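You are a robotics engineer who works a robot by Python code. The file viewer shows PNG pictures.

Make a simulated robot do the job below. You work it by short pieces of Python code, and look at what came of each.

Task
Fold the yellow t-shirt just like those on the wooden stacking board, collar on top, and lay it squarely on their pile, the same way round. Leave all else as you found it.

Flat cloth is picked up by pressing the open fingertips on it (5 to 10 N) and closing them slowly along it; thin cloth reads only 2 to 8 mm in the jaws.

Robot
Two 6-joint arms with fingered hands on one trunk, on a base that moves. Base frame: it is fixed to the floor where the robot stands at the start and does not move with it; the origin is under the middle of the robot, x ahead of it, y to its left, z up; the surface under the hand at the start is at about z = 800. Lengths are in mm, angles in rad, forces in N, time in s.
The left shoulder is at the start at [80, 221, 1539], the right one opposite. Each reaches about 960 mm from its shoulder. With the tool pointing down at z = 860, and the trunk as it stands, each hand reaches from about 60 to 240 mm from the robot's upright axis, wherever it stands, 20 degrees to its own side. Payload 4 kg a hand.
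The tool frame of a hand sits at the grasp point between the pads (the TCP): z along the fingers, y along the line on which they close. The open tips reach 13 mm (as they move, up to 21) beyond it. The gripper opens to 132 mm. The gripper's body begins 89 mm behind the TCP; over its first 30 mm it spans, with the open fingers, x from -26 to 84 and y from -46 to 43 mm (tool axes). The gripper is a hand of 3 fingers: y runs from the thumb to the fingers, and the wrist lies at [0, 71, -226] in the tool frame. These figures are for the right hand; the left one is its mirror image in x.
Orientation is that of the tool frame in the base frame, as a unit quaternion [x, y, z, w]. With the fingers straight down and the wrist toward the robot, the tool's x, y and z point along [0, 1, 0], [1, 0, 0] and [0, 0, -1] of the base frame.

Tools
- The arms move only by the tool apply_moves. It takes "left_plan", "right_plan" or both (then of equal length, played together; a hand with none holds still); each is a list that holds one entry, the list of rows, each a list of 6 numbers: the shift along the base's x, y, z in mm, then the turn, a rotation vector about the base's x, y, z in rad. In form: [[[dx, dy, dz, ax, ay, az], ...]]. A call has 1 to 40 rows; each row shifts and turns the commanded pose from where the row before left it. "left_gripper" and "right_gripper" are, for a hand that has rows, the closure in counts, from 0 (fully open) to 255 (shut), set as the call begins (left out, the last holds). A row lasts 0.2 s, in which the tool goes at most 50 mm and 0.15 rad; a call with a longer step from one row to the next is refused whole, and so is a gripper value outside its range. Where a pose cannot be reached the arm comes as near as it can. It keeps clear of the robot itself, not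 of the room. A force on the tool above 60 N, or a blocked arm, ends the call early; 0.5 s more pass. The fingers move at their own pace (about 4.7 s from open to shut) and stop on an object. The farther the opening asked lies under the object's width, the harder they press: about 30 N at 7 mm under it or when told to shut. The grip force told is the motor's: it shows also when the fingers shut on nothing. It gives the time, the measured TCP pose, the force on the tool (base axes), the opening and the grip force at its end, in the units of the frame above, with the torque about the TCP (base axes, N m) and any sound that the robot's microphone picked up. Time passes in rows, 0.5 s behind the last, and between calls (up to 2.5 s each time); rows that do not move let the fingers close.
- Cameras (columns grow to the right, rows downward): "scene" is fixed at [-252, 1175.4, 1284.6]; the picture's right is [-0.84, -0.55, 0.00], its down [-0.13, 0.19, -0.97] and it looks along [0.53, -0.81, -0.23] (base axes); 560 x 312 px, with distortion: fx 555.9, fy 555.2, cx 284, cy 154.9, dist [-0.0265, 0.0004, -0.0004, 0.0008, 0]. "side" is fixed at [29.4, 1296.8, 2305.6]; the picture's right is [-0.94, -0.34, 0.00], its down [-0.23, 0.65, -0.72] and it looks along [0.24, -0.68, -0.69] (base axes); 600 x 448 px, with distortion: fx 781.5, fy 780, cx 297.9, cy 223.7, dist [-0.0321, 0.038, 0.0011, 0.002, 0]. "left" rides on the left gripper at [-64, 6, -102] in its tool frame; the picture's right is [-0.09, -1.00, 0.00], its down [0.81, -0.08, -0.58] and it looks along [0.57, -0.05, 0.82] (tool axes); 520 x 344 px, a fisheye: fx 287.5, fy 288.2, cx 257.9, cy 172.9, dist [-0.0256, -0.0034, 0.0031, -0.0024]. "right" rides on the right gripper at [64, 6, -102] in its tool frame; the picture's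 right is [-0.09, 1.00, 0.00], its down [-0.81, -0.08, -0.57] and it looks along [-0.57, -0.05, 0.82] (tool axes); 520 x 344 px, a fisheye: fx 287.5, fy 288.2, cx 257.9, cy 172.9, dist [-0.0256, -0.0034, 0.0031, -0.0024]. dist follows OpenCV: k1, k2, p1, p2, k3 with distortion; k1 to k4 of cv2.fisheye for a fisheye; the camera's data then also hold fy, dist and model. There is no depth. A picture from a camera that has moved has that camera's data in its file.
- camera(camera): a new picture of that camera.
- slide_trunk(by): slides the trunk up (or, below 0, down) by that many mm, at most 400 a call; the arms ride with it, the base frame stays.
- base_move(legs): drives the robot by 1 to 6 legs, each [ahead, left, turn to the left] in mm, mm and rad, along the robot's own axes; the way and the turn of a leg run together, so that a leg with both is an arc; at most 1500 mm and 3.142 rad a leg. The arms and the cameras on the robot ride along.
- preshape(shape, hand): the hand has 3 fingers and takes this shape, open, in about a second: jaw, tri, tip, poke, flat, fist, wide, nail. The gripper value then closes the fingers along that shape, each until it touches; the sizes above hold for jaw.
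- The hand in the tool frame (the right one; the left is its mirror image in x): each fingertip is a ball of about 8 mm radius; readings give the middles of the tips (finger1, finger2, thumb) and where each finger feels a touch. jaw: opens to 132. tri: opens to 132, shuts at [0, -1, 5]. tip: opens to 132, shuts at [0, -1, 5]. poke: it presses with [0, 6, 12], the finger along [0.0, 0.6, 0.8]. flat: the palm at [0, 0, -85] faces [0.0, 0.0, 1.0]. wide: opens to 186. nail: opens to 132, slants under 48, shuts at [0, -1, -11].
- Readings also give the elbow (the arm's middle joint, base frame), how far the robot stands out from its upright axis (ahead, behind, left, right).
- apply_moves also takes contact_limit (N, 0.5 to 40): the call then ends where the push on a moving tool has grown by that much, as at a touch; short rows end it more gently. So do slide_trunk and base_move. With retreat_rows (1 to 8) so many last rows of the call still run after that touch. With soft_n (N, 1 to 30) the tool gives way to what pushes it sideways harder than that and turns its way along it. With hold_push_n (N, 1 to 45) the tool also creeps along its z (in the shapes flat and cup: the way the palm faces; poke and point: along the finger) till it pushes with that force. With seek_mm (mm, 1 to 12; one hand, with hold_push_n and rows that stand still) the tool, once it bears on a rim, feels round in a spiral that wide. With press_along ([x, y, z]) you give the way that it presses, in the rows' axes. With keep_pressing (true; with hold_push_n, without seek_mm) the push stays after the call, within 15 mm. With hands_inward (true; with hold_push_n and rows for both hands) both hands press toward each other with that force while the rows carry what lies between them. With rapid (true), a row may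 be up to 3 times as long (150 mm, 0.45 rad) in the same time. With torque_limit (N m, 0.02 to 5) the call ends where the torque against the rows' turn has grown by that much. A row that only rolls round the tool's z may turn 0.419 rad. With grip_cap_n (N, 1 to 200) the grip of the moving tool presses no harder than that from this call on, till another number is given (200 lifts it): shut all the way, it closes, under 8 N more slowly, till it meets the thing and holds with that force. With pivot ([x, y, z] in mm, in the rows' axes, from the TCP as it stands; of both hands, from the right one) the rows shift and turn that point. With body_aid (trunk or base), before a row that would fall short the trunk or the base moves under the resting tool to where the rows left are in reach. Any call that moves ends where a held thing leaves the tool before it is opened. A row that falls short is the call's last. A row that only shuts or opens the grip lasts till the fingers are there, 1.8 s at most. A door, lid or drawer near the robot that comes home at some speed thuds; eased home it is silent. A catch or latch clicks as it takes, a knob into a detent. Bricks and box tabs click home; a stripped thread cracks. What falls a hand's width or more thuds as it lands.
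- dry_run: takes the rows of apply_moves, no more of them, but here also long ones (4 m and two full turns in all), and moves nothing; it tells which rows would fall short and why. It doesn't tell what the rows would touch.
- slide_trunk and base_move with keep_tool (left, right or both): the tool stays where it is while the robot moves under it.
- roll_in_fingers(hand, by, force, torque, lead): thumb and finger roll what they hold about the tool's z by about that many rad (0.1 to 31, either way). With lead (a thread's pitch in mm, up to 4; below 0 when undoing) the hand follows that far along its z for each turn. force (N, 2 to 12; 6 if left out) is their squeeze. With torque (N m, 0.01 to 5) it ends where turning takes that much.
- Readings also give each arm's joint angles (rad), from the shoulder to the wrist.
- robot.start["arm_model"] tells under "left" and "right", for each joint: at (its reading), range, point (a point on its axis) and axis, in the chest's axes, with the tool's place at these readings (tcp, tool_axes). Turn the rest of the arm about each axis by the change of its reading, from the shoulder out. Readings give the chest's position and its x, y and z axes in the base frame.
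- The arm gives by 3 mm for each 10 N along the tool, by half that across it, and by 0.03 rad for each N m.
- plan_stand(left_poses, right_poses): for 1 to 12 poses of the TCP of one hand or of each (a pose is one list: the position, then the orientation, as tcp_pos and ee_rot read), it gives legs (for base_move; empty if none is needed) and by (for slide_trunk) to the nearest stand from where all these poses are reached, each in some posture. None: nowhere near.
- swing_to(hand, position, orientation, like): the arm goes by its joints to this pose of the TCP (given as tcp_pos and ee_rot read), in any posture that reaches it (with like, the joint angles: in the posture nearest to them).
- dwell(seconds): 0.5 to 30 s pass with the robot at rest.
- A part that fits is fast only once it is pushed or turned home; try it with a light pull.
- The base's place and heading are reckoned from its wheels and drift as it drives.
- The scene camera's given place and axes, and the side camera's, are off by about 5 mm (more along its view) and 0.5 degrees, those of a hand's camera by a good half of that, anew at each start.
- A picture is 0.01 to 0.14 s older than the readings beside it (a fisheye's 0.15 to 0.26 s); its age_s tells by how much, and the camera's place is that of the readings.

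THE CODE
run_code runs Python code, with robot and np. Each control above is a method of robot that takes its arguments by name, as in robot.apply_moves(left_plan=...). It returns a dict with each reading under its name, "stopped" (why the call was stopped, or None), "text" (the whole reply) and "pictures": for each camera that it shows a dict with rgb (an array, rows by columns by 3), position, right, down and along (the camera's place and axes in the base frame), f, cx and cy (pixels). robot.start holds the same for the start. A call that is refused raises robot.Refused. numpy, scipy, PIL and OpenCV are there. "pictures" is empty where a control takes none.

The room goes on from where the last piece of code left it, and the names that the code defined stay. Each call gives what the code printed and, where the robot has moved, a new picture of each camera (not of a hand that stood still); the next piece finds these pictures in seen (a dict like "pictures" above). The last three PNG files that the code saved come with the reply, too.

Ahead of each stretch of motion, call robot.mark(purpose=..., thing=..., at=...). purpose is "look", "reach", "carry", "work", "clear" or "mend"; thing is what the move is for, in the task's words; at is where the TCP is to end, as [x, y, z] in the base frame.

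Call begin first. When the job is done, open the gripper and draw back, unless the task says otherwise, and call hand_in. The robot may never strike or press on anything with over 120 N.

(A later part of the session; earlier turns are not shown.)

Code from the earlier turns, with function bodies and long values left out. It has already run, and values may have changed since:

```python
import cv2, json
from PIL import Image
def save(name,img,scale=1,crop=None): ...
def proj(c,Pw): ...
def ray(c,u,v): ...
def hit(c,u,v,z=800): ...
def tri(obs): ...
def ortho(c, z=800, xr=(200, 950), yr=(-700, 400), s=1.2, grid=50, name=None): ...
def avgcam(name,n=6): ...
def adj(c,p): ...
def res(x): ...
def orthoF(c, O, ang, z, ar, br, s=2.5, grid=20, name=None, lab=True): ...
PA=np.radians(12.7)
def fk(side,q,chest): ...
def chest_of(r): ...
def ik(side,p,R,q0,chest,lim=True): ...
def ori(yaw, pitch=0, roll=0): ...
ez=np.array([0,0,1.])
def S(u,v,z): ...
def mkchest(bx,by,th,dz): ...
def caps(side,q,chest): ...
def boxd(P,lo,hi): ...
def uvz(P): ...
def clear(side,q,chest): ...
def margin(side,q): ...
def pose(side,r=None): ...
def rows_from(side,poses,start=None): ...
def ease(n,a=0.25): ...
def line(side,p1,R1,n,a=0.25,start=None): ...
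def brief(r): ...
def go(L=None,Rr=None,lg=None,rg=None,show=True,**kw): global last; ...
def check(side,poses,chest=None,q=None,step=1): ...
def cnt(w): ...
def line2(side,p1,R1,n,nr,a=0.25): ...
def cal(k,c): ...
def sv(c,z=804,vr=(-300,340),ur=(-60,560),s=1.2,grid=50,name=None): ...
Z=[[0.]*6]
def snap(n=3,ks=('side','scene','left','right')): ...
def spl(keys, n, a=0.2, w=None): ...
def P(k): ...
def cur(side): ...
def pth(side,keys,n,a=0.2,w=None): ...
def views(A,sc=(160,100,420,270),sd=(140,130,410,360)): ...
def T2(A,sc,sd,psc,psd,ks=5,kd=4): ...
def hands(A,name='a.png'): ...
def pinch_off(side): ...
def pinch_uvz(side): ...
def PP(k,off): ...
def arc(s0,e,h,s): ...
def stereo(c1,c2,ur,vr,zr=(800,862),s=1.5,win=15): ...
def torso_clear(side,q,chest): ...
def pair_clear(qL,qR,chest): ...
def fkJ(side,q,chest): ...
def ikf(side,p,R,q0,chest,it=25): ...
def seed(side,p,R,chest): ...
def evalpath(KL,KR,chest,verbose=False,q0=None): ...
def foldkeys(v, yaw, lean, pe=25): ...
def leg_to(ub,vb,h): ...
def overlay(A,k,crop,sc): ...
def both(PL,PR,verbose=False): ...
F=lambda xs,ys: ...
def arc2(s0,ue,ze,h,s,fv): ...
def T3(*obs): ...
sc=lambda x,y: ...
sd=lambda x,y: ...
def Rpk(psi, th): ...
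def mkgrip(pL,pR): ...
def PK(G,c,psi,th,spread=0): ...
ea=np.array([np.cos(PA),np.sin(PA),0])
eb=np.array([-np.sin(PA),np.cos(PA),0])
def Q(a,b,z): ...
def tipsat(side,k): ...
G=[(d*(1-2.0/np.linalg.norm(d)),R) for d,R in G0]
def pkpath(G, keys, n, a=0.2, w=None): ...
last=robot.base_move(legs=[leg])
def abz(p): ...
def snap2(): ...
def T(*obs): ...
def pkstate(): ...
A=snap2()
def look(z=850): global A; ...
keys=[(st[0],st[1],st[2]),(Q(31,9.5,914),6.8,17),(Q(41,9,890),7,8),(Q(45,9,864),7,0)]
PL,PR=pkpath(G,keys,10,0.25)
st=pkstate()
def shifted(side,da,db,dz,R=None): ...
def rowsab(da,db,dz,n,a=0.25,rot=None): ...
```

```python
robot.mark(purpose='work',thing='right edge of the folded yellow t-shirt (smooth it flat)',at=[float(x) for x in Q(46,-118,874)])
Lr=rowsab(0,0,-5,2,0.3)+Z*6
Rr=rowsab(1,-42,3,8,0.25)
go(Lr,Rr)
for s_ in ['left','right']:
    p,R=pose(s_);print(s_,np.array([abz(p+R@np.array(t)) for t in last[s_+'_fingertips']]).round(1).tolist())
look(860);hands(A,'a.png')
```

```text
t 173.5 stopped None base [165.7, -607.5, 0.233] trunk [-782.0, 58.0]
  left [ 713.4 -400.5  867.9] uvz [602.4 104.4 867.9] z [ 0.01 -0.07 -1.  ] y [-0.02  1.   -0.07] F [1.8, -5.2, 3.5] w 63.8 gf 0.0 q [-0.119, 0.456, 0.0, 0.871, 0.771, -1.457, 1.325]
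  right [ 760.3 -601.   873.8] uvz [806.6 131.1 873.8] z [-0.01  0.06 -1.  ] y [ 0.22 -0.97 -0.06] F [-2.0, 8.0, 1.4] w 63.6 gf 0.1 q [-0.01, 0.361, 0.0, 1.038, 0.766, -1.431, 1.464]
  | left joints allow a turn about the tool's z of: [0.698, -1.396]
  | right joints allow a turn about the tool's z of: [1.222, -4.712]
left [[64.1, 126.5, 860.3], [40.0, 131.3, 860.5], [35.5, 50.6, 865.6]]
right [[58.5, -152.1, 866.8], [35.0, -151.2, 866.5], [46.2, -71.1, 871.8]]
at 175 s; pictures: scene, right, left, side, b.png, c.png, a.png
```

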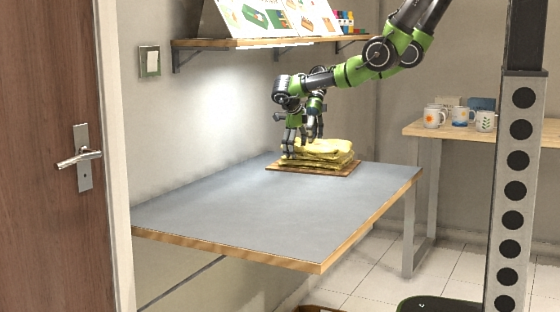

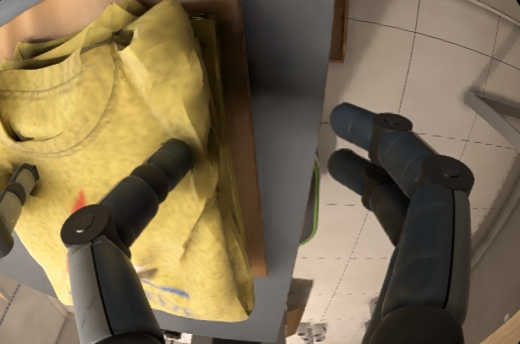

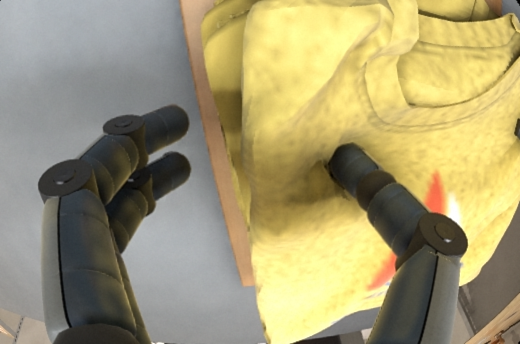

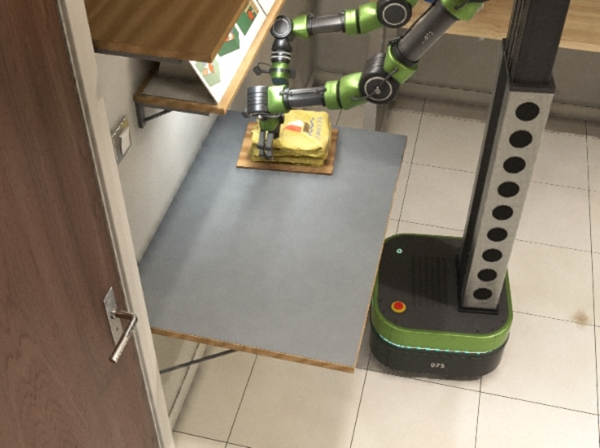

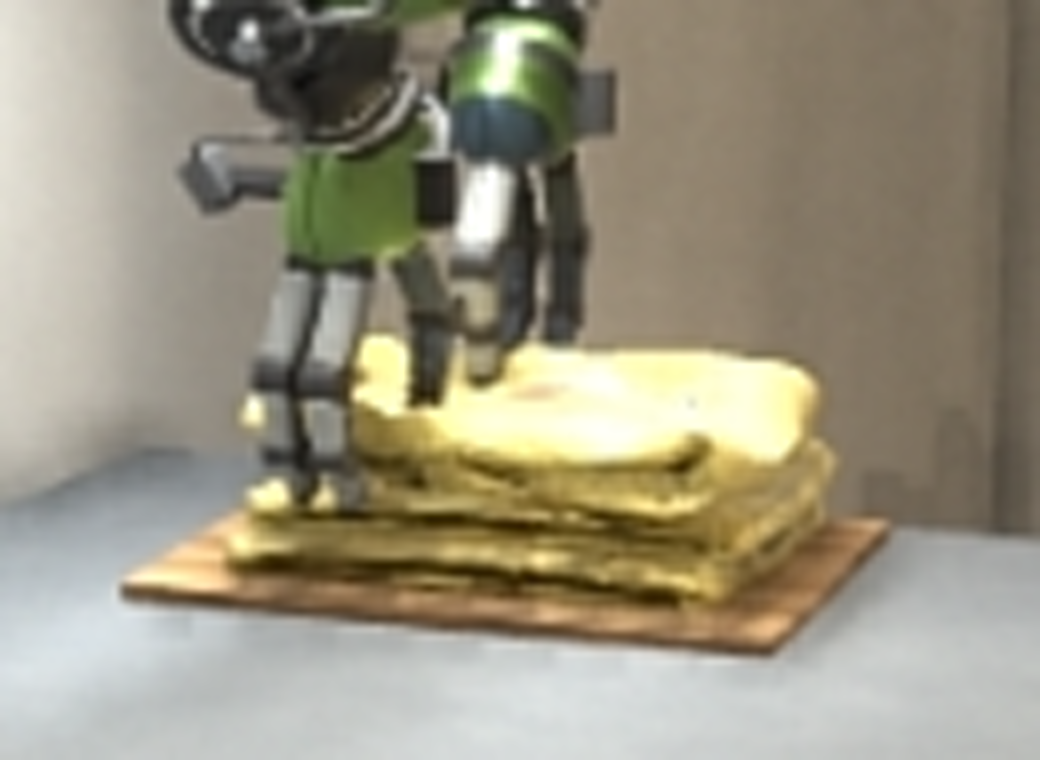

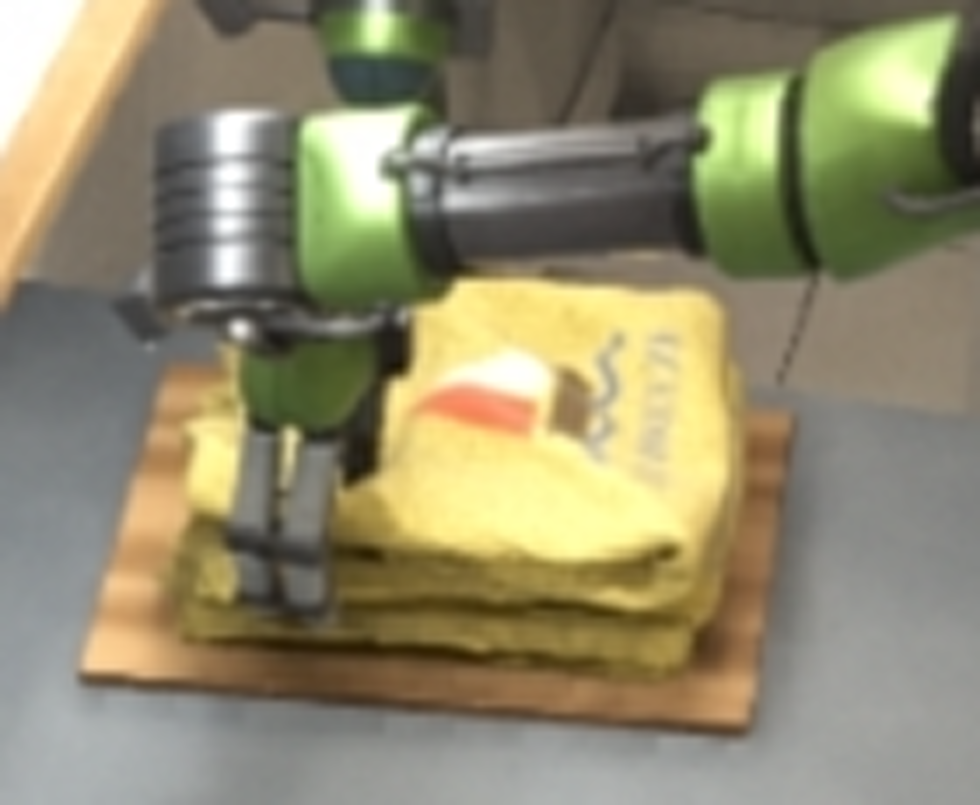

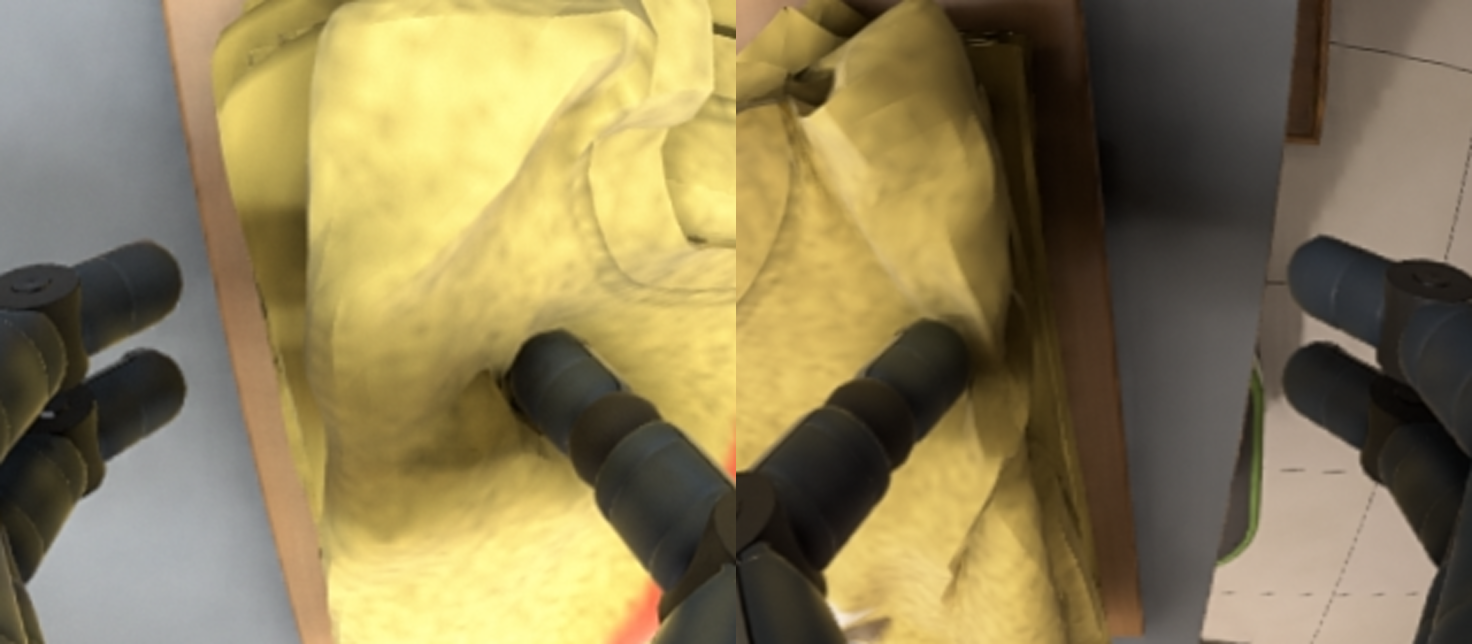

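```python
robot.mark(purpose='clear',thing='folded yellow t-shirt on the pile',at=[float(x) for x in Q(40,-120,905)])
Lr=rowsab(0,0,3,2,0.3)+rowsab(-4,2,35,5,0.3)
Rr=rowsab(0,9,3,2,0.3)+rowsab(-4,2,30,5,0.3)
go(Lr,Rr)
look(870);hands(A,'c.png')
```

```text
t 177.7 stopped None base [165.7, -607.5, 0.233] trunk [-782.0, 58.0]
  left [ 708.3 -400.7  903.9] uvz [602.1  99.3 903.9] z [ 0.   -0.07 -1.  ] y [-0.02  1.   -0.07] F [2.4, -5.8, -0.5] w 58.8 gf 0.0 q [-0.119, 0.396, 0.0, 1.075, 0.761, -1.56, 1.426]
  right [ 754.5 -592.4  906.3] uvz [797.5 126.2 906.3] z [-0.01  0.06 -1.  ] y [ 0.22 -0.97 -0.06] F [-1.8, 6.7, -0.2] w 59.5 gf 0.0 q [-0.033, 0.325, 0.0, 1.192, 0.756, -1.499, 1.562]
  | left joints allow a turn about the tool's z of: [4.538, -1.396]
  | right joints allow a turn about the tool's z of: [1.222, -1.396]
at 178 s; pictures: scene, right, left, side, b.png, a.png, c.png
```

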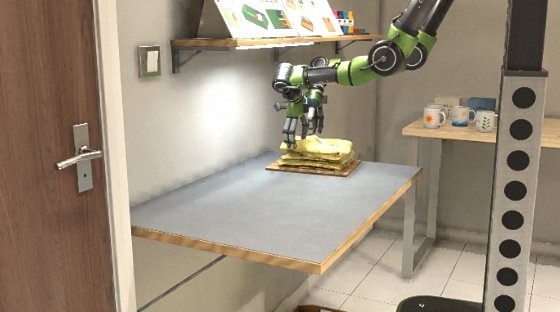

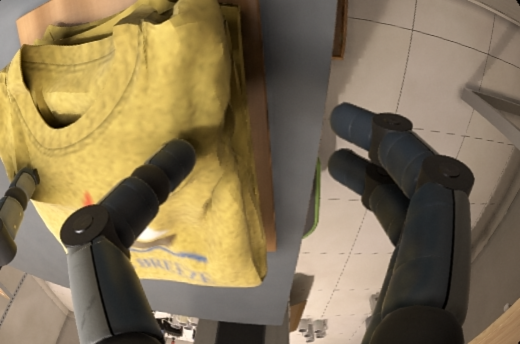

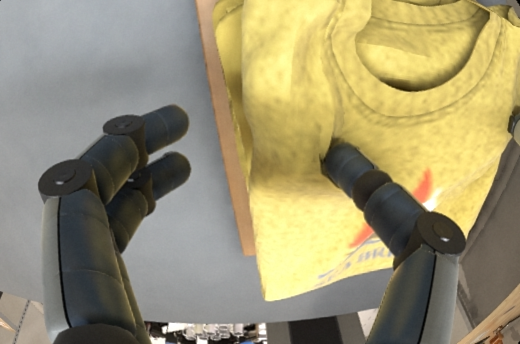

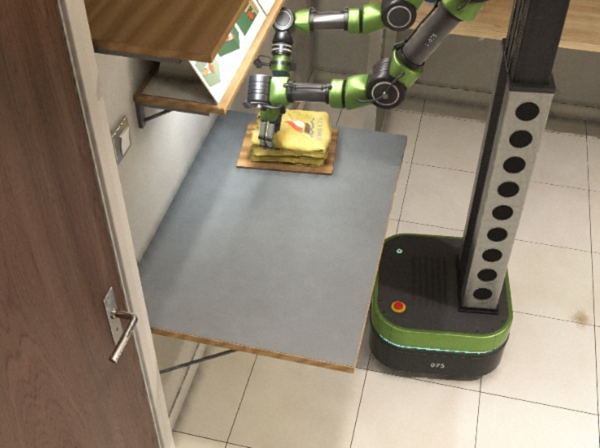

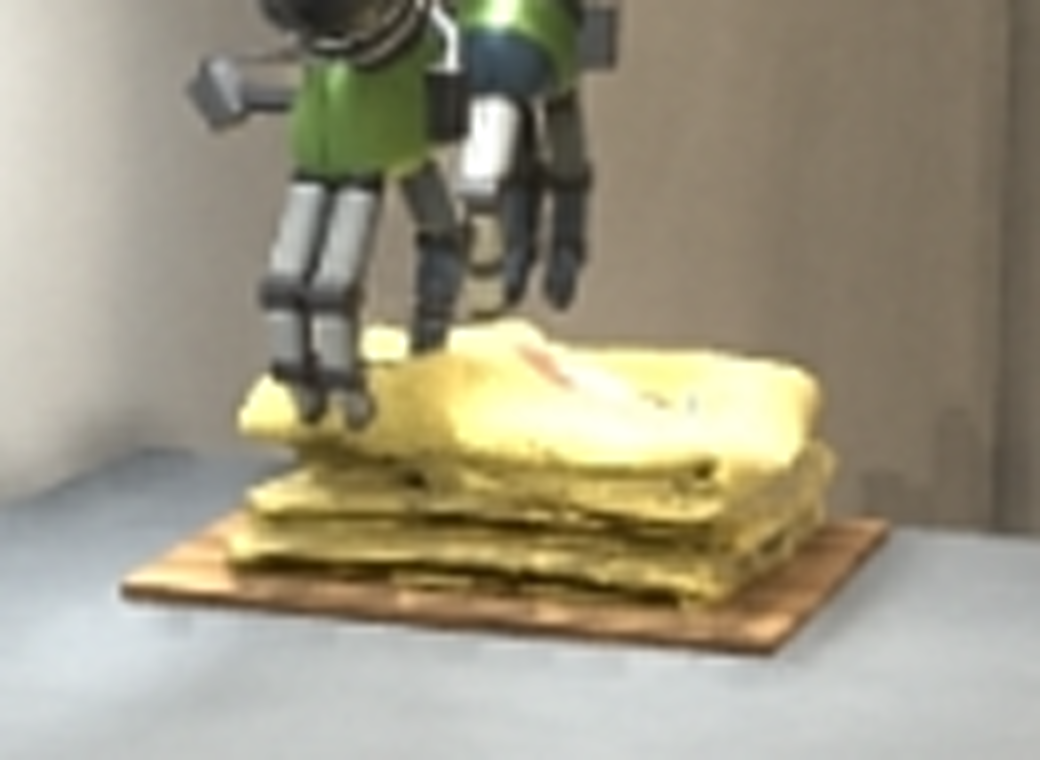

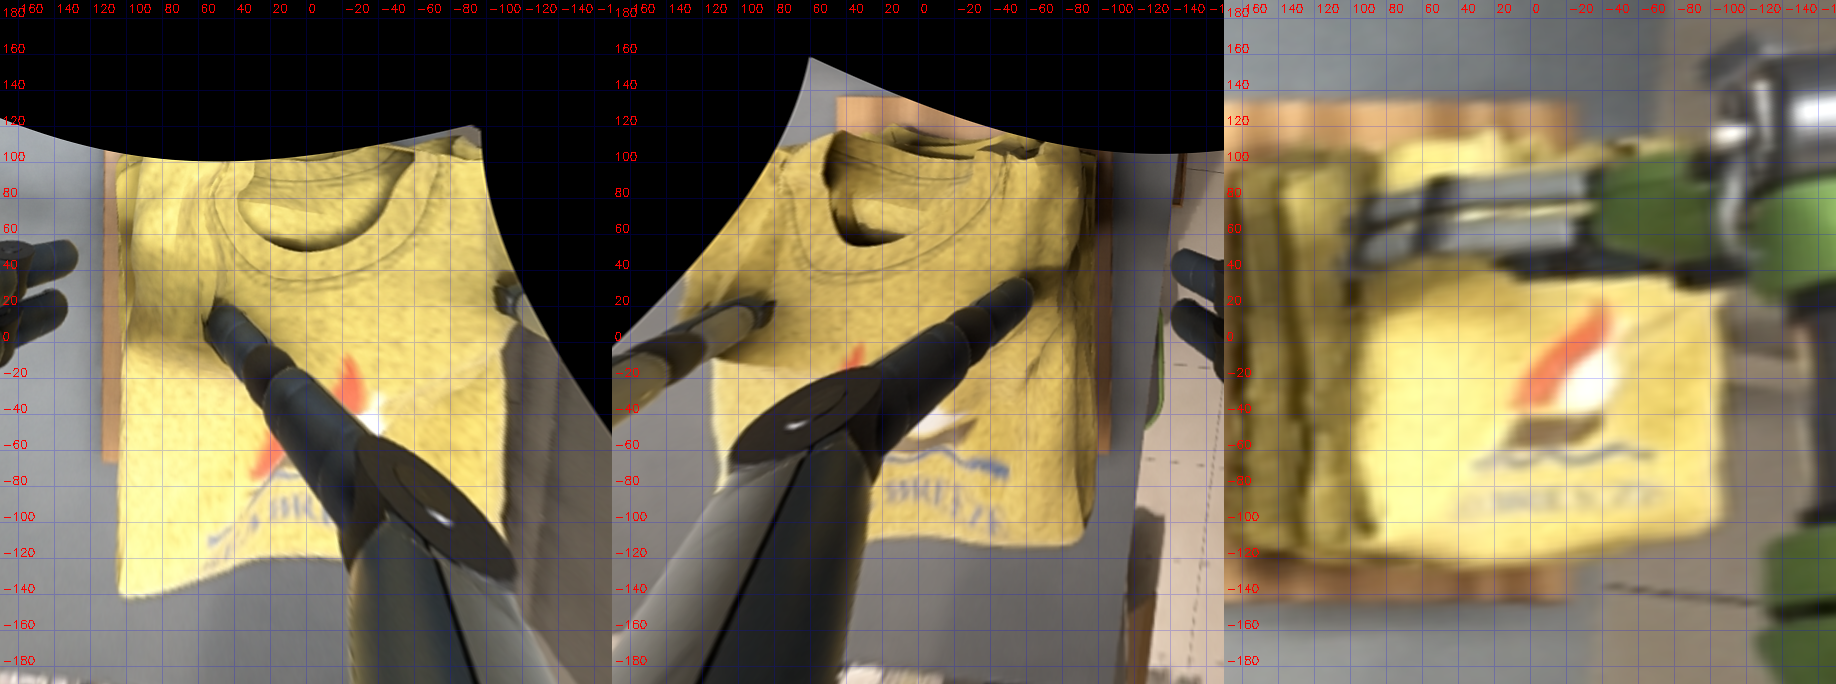

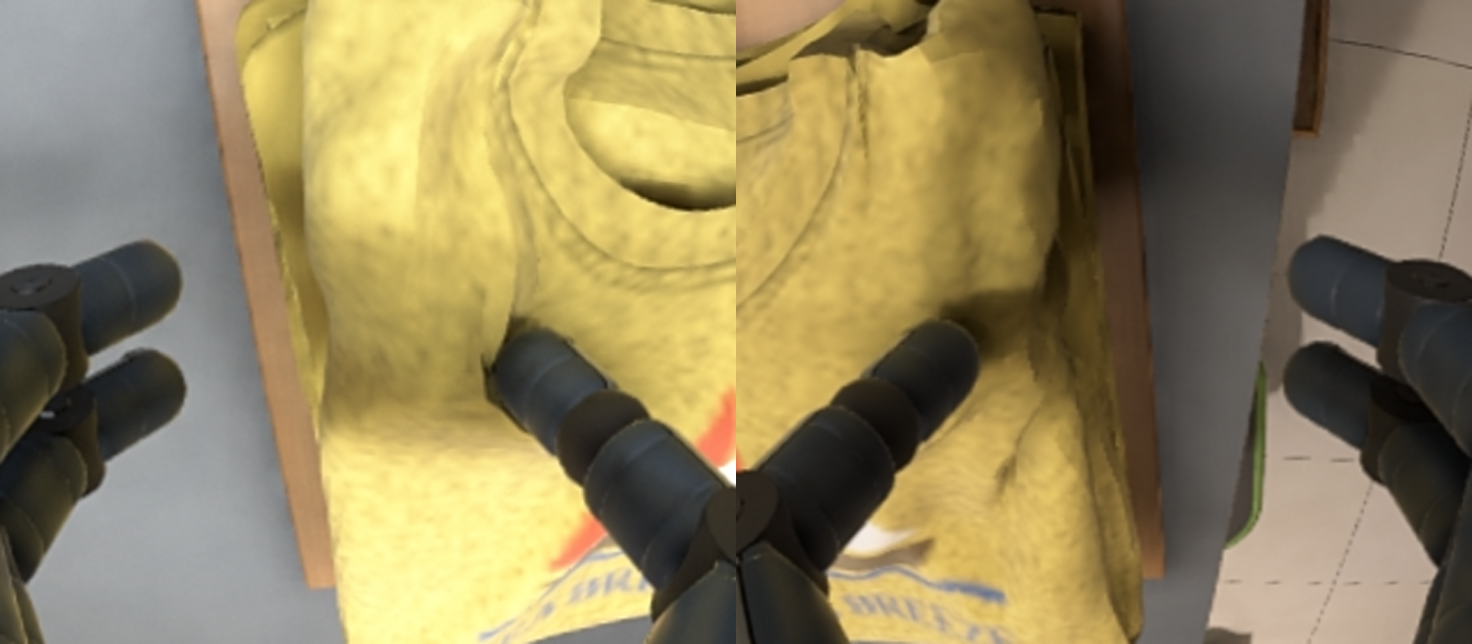

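```python
robot.mark(purpose='mend',thing='yellow t-shirt caught on the thumbs',at=[float(x) for x in Q(42,-98,910)])
go(rowsab(0,-8,2,5),rowsab(0,10,2,5))
look(870);hands(A,'c.png')
```

```text
t 179.4 stopped None base [165.7, -607.5, 0.233] trunk [-782.0, 58.0]
  left [ 709.7 -406.4  906.1] uvz [607.9 100.1 906.1] z [ 0.   -0.06 -1.  ] y [-0.02  1.   -0.06] F [0.3, -0.6, 0.4] w 58.3 gf 0.0 q [-0.131, 0.398, 0.0, 1.079, 0.757, -1.559, 1.44]
  right [ 752.4 -583.6  908.9] uvz [788.5 125.  908.9] z [-0.01  0.05 -1.  ] y [ 0.22 -0.97 -0.05] F [-0.2, 1.8, 0.4] w 57.8 gf 0.0 q [-0.052, 0.323, 0.0, 1.201, 0.754, -1.491, 1.583]
  | left joints allow a turn about the tool's z of: [4.538, -1.396]
  | right joints allow a turn about the tool's z of: [1.222, -1.396]
at 179 s; pictures: scene, right, left, side, b.png, a.png, c.png
```

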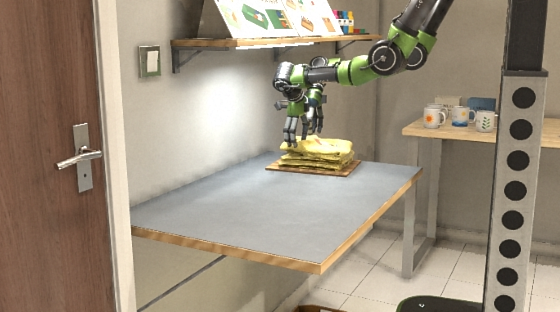

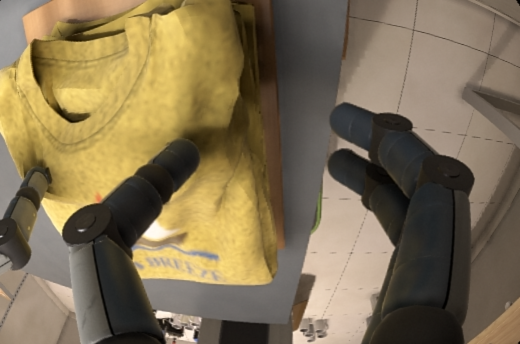

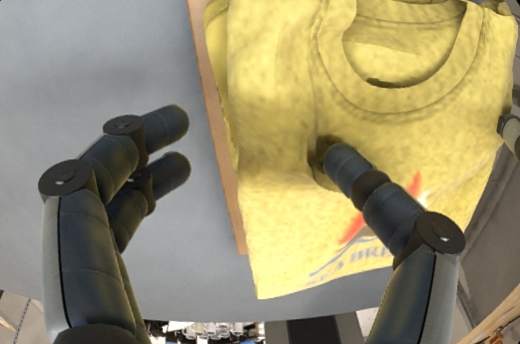

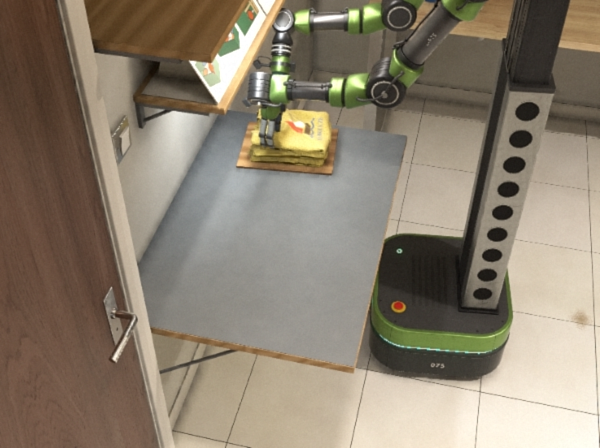

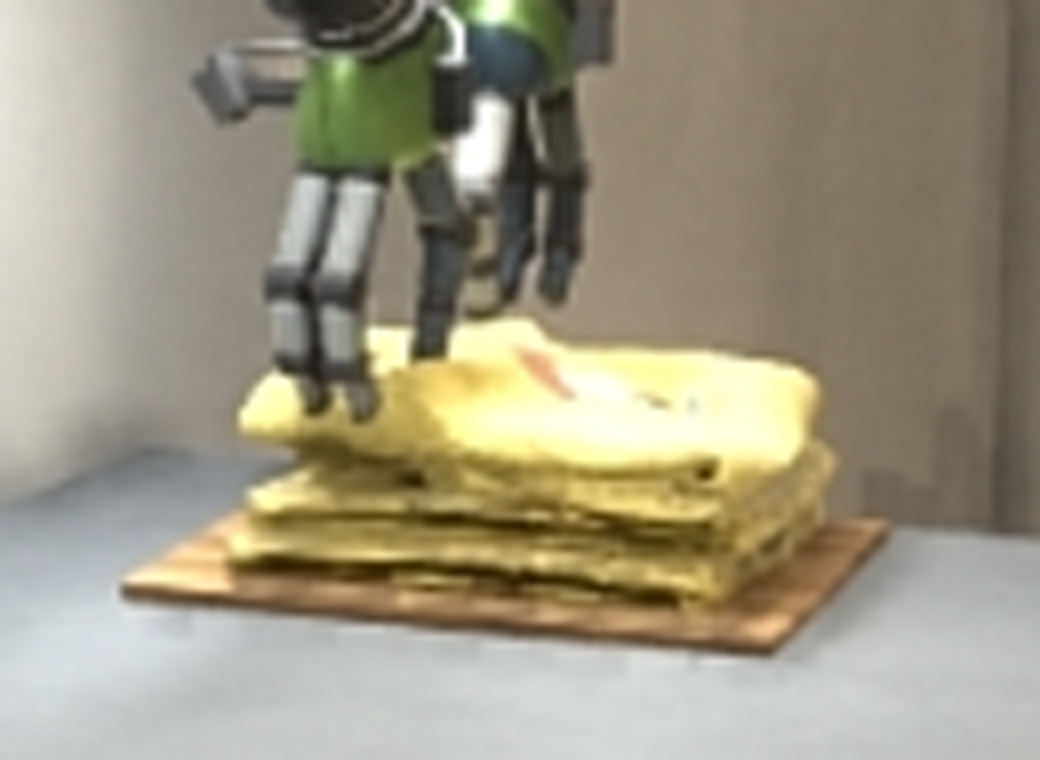

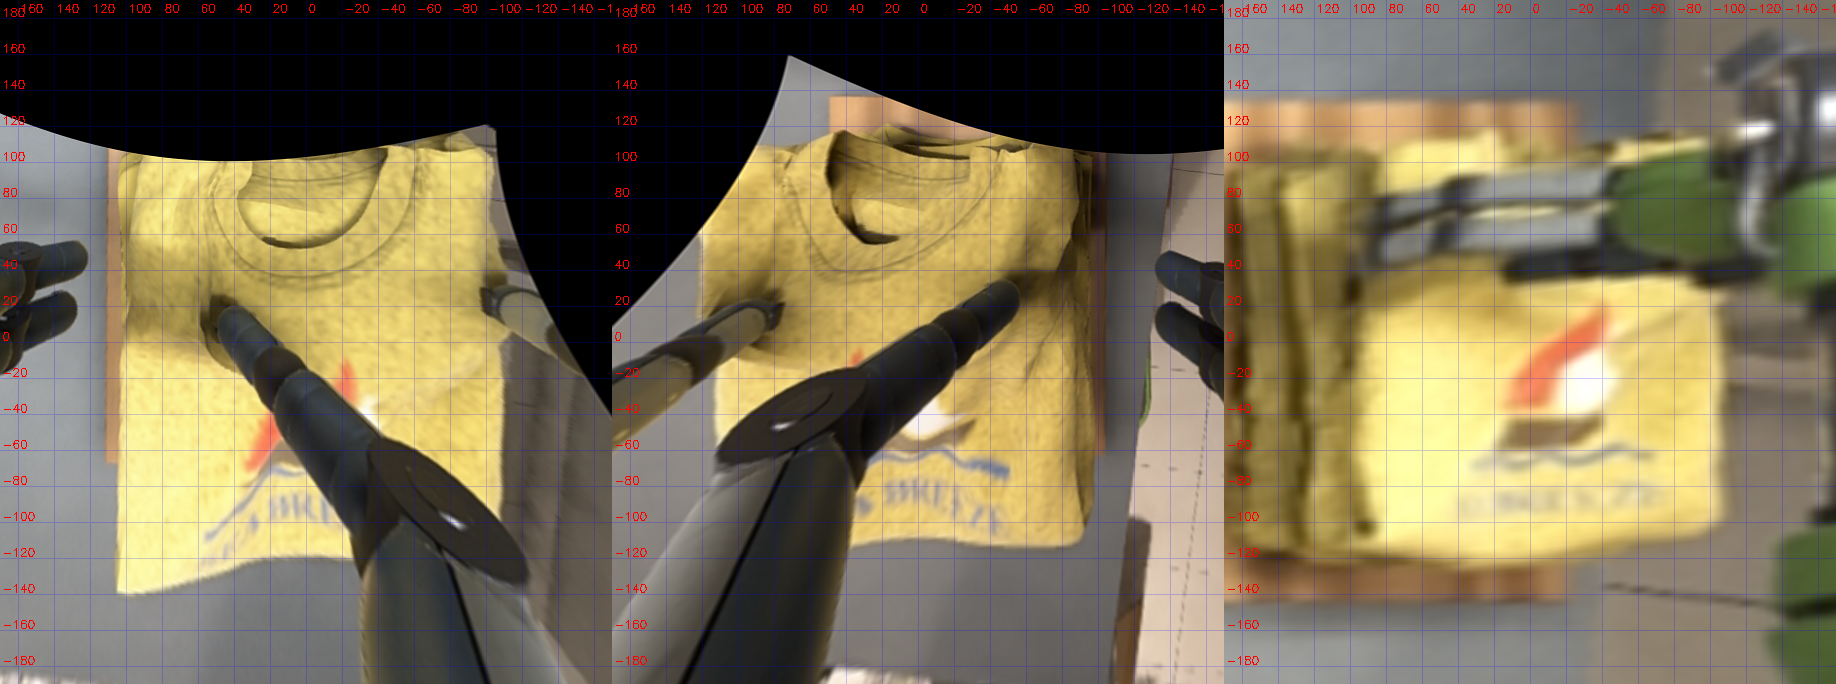

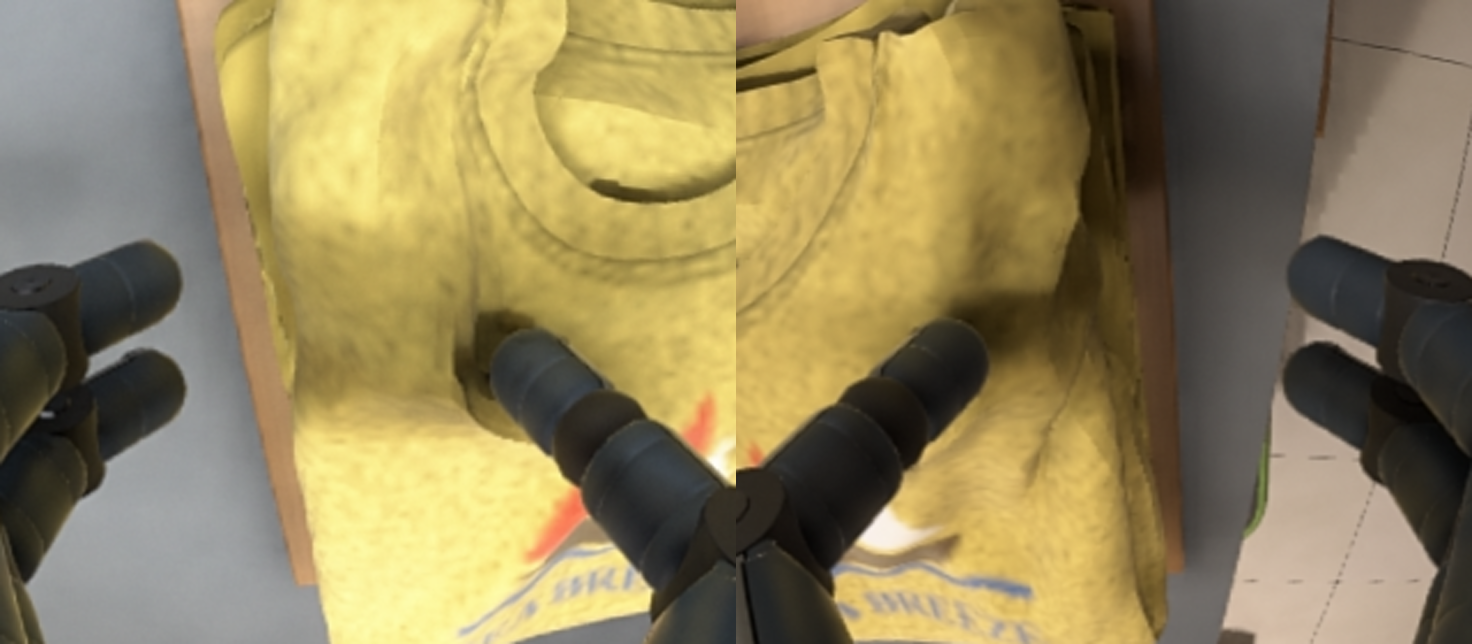

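```python
go(rowsab(0,-7,16,5),rowsab(0,7,16,5))
look(870);hands(A,'c.png')
```

```text
t 180.9 stopped None base [165.7, -607.5, 0.233] trunk [-782.0, 58.0]
  left [ 711.6 -413.   921.9] uvz [614.7 101.3 921.9] z [ 0.   -0.06 -1.  ] y [-0.02  1.   -0.06] F [0.1, 0.1, -0.7] w 60.5 gf 0.0 q [-0.145, 0.393, 0.0, 1.134, 0.757, -1.585, 1.484]
  right [ 751.5 -576.8  925. ] uvz [781.7 124.8 925. ] z [-0.01  0.05 -1.  ] y [ 0.22 -0.97 -0.05] F [-0.5, 0.5, 0.5] w 60.0 gf 0.1 q [-0.066, 0.321, 0.0, 1.253, 0.75, -1.517, 1.625]
  | left joints allow a turn about the tool's z of: [1.222, -1.396]
  | right joints allow a turn about the tool's z of: [1.222, -1.047]
at 181 s; pictures: scene, right, left, side, b.png, a.png, c.png
```

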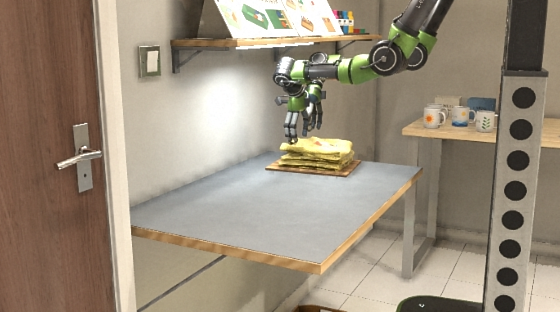

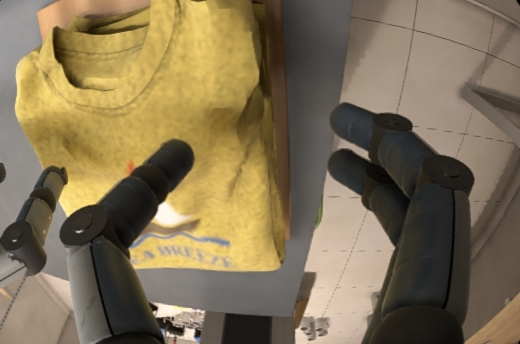

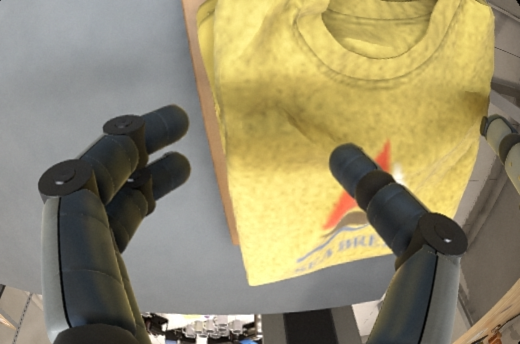

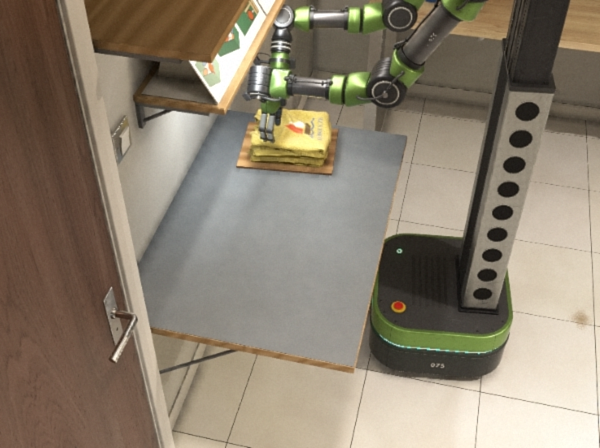

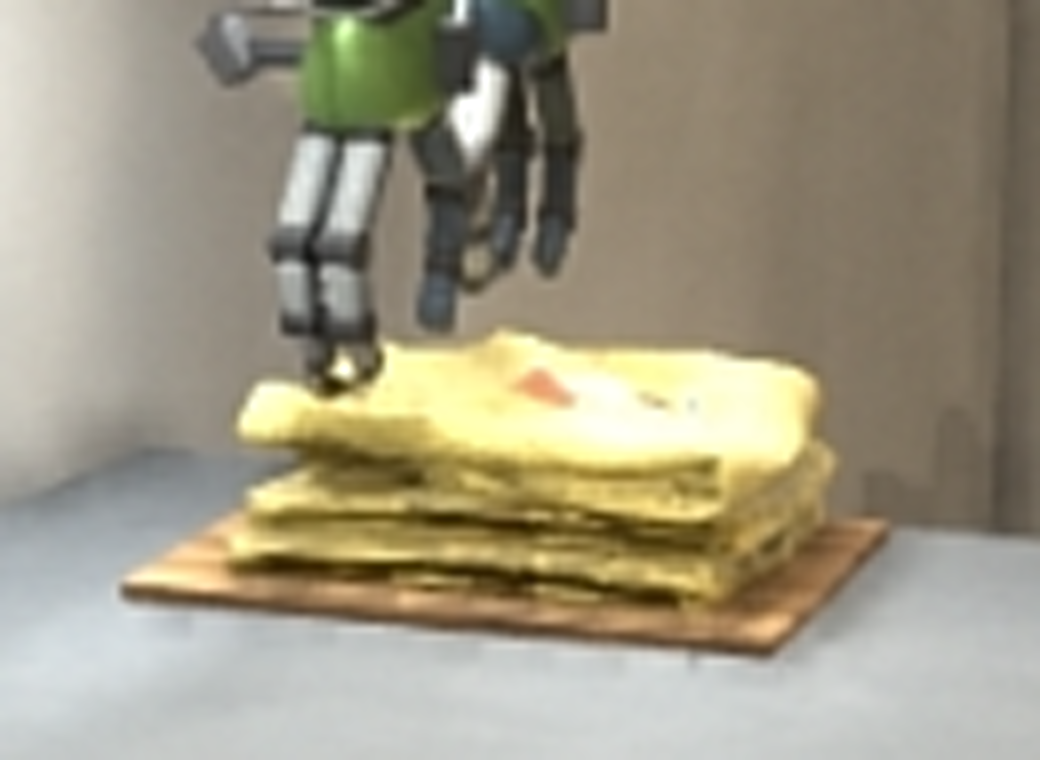

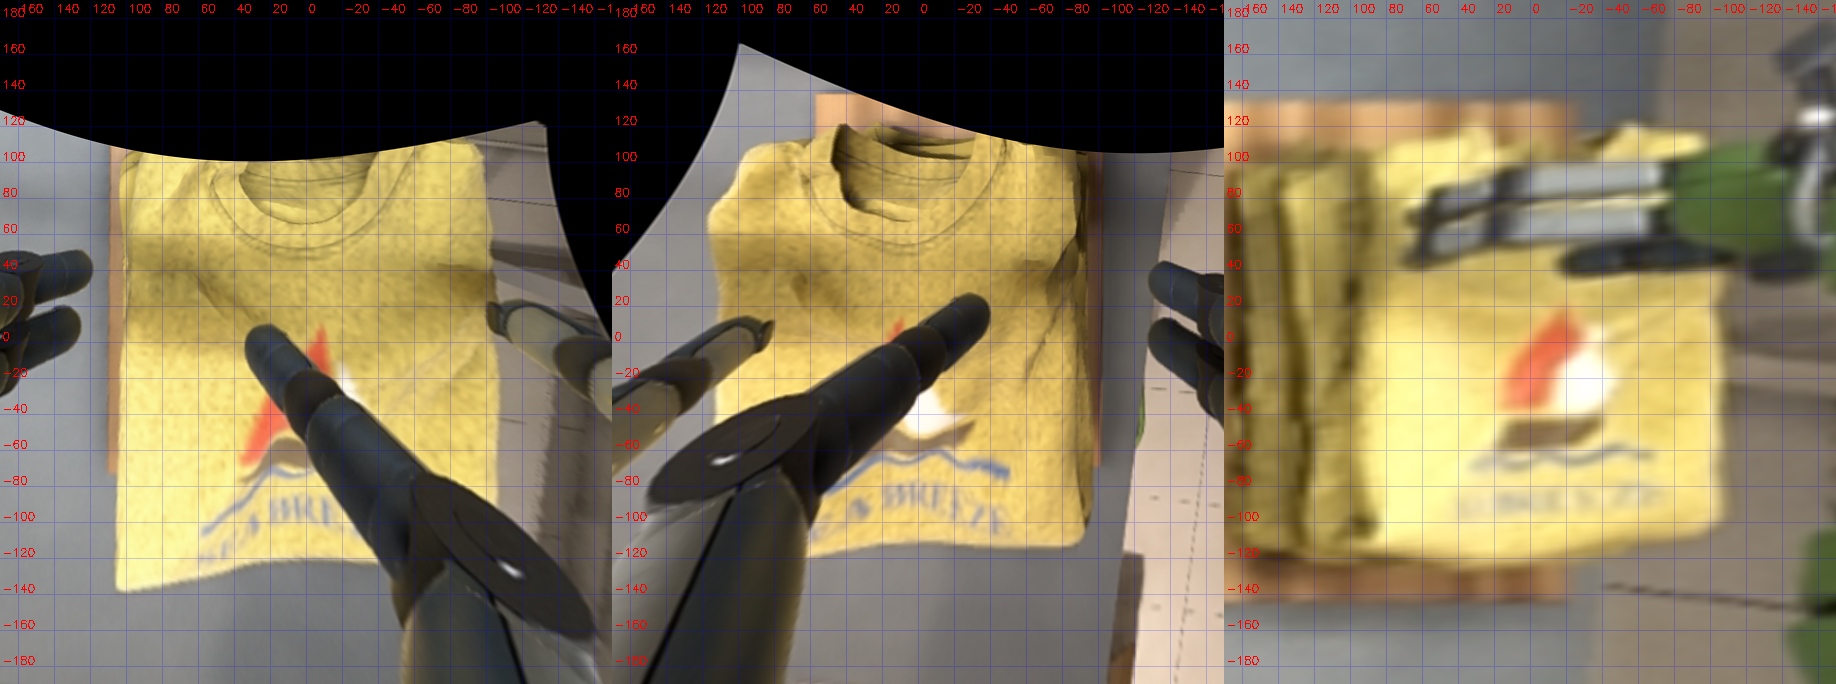

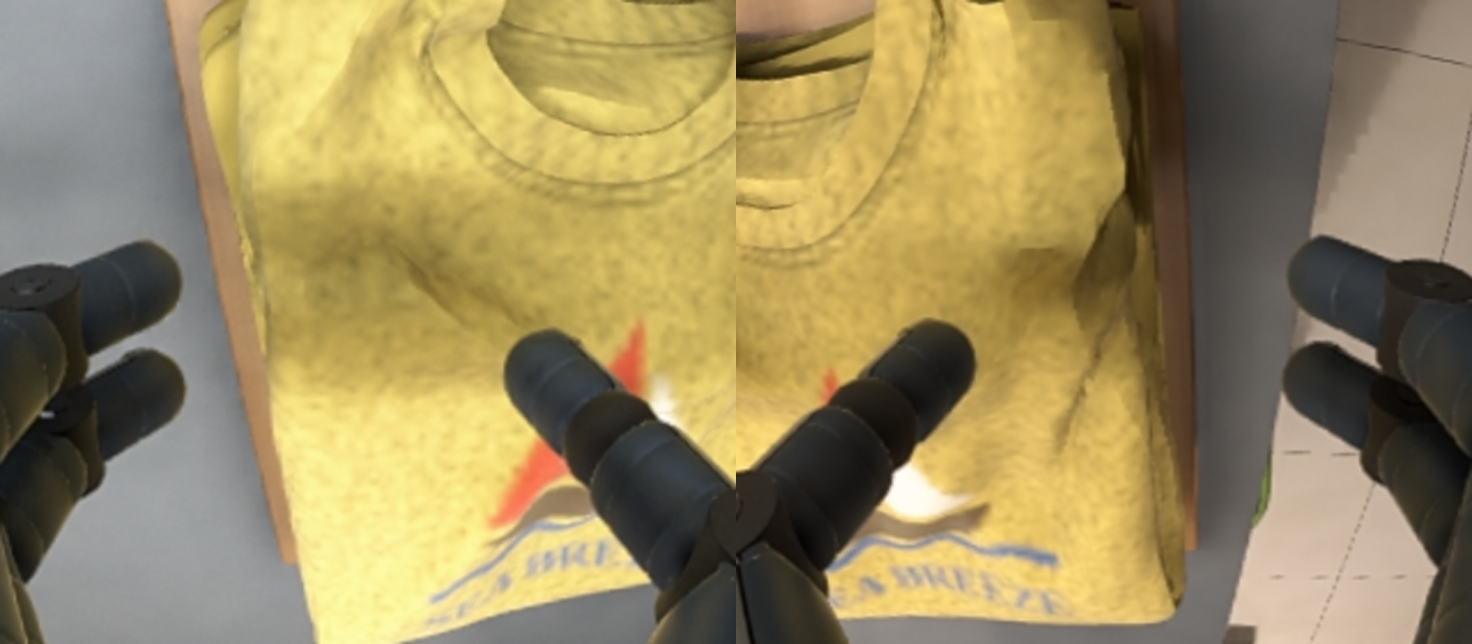

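```python
def heightmap(A,c1='left',c2='right',ar=(-150,140),br=(-120,140),zs=np.arange(835,915,1.5),s=1.0,win=13):
    best=None;sc=[]
    for z in zs:
        I=[]
        for c in (c1,c2):
            g=orthoF(A[c],(690,-500),PA,z,ar,br,s=s,grid=0).astype(np.float32)
            g=g[...,0]*0.3+g[...,1]*0.3+g[...,2]*0.4
            g=cv2.GaussianBlur(g,(0,0),0.8)-cv2.GaussianBlur(g,(0,0),4)
            I.append(g)
        f=lambda x:cv2.GaussianBlur(x,(0,0),win/2.5)
        sc.append(f(I[0]*I[1])/np.sqrt(f(I[0]**2)*f(I[1]**2)+1e-3))
    sc=np.array(sc);return zs[sc.argmax(0)],sc.max(0)
H,C=heightmap(A)
ar=(-150,140);br=(-120,140)
print('     '+' '.join('%4d'%b for b in range(110,-101,-15)))
for a in range(110,-131,-15):
    print('%4d '%a+' '.join(('%4d'%H[ar[1]-a,br[1]-b] if C[ar[1]-a,br[1]-b]>0.5 else '   .') for b in range(110,-101,-15)))
save('a.png',A['left']['rgb'],3,(130,0,520,344));save('b.png',A['right']['rgb'],3,(0,0,390,344));save('c.png',A['side']['rgb'],8,(230,90,350,185))
```

```text
110   95   80   65   50   35   20    5  -10  -25  -40  -55  -70  -85 -100
 110  847    .    .    .    .    .    .    .    .    .    .    .  851    .    .
  95    .    .    .    .    .    .    .  847  871    .  878  878  875  904  904
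  80    .    .  889    .  877  877  872  868    .  862  878  878    .  905  905
  65    .  886  875  893  875    .  871  868    .  881  878    .  883    .    .
  50  905    .  884    .    .    .  865    .    .    .    .  880    .    .    .
  35    .    .    .  878  880    .    .    .    .    .    .    .    .    .    .
  20    .    .    .    .    .    .    .    .    .    .    .    .    .  881    .
   5    .    .    .    .    .    .    .    .    .    .    .    .  892  905  907
 -10  851  853    .    .    .    .  845    .    .    .    .    .    .  904  898
 -25    .  878    .    .    .    .    .  878    .    .    .    .    .  887  878
 -40    .    .    .    .    .    .    .    .    .    .    .    .    .  901  899
 -55    .    .    .    .    .  872  886    .    .    .    .    .    .    .  874
 -70    .    .    .    .    .    .    .    .    .    .    .    .    .    .  859
 -85    .    .    .    .    .    .    .    .    .    .    .    .    .    .    .
-100    .    .    .    .  904    .    .    .    .  908  907    .    .    .    .
-115    .    .    .  904  901    .    .    .    .    .    .    .    .    .    .
-130    .    .    .    .  896    .    .    .    .    .    .    .    .  836    .
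at 181 s; pictures: a.png, b.png, c.png
```

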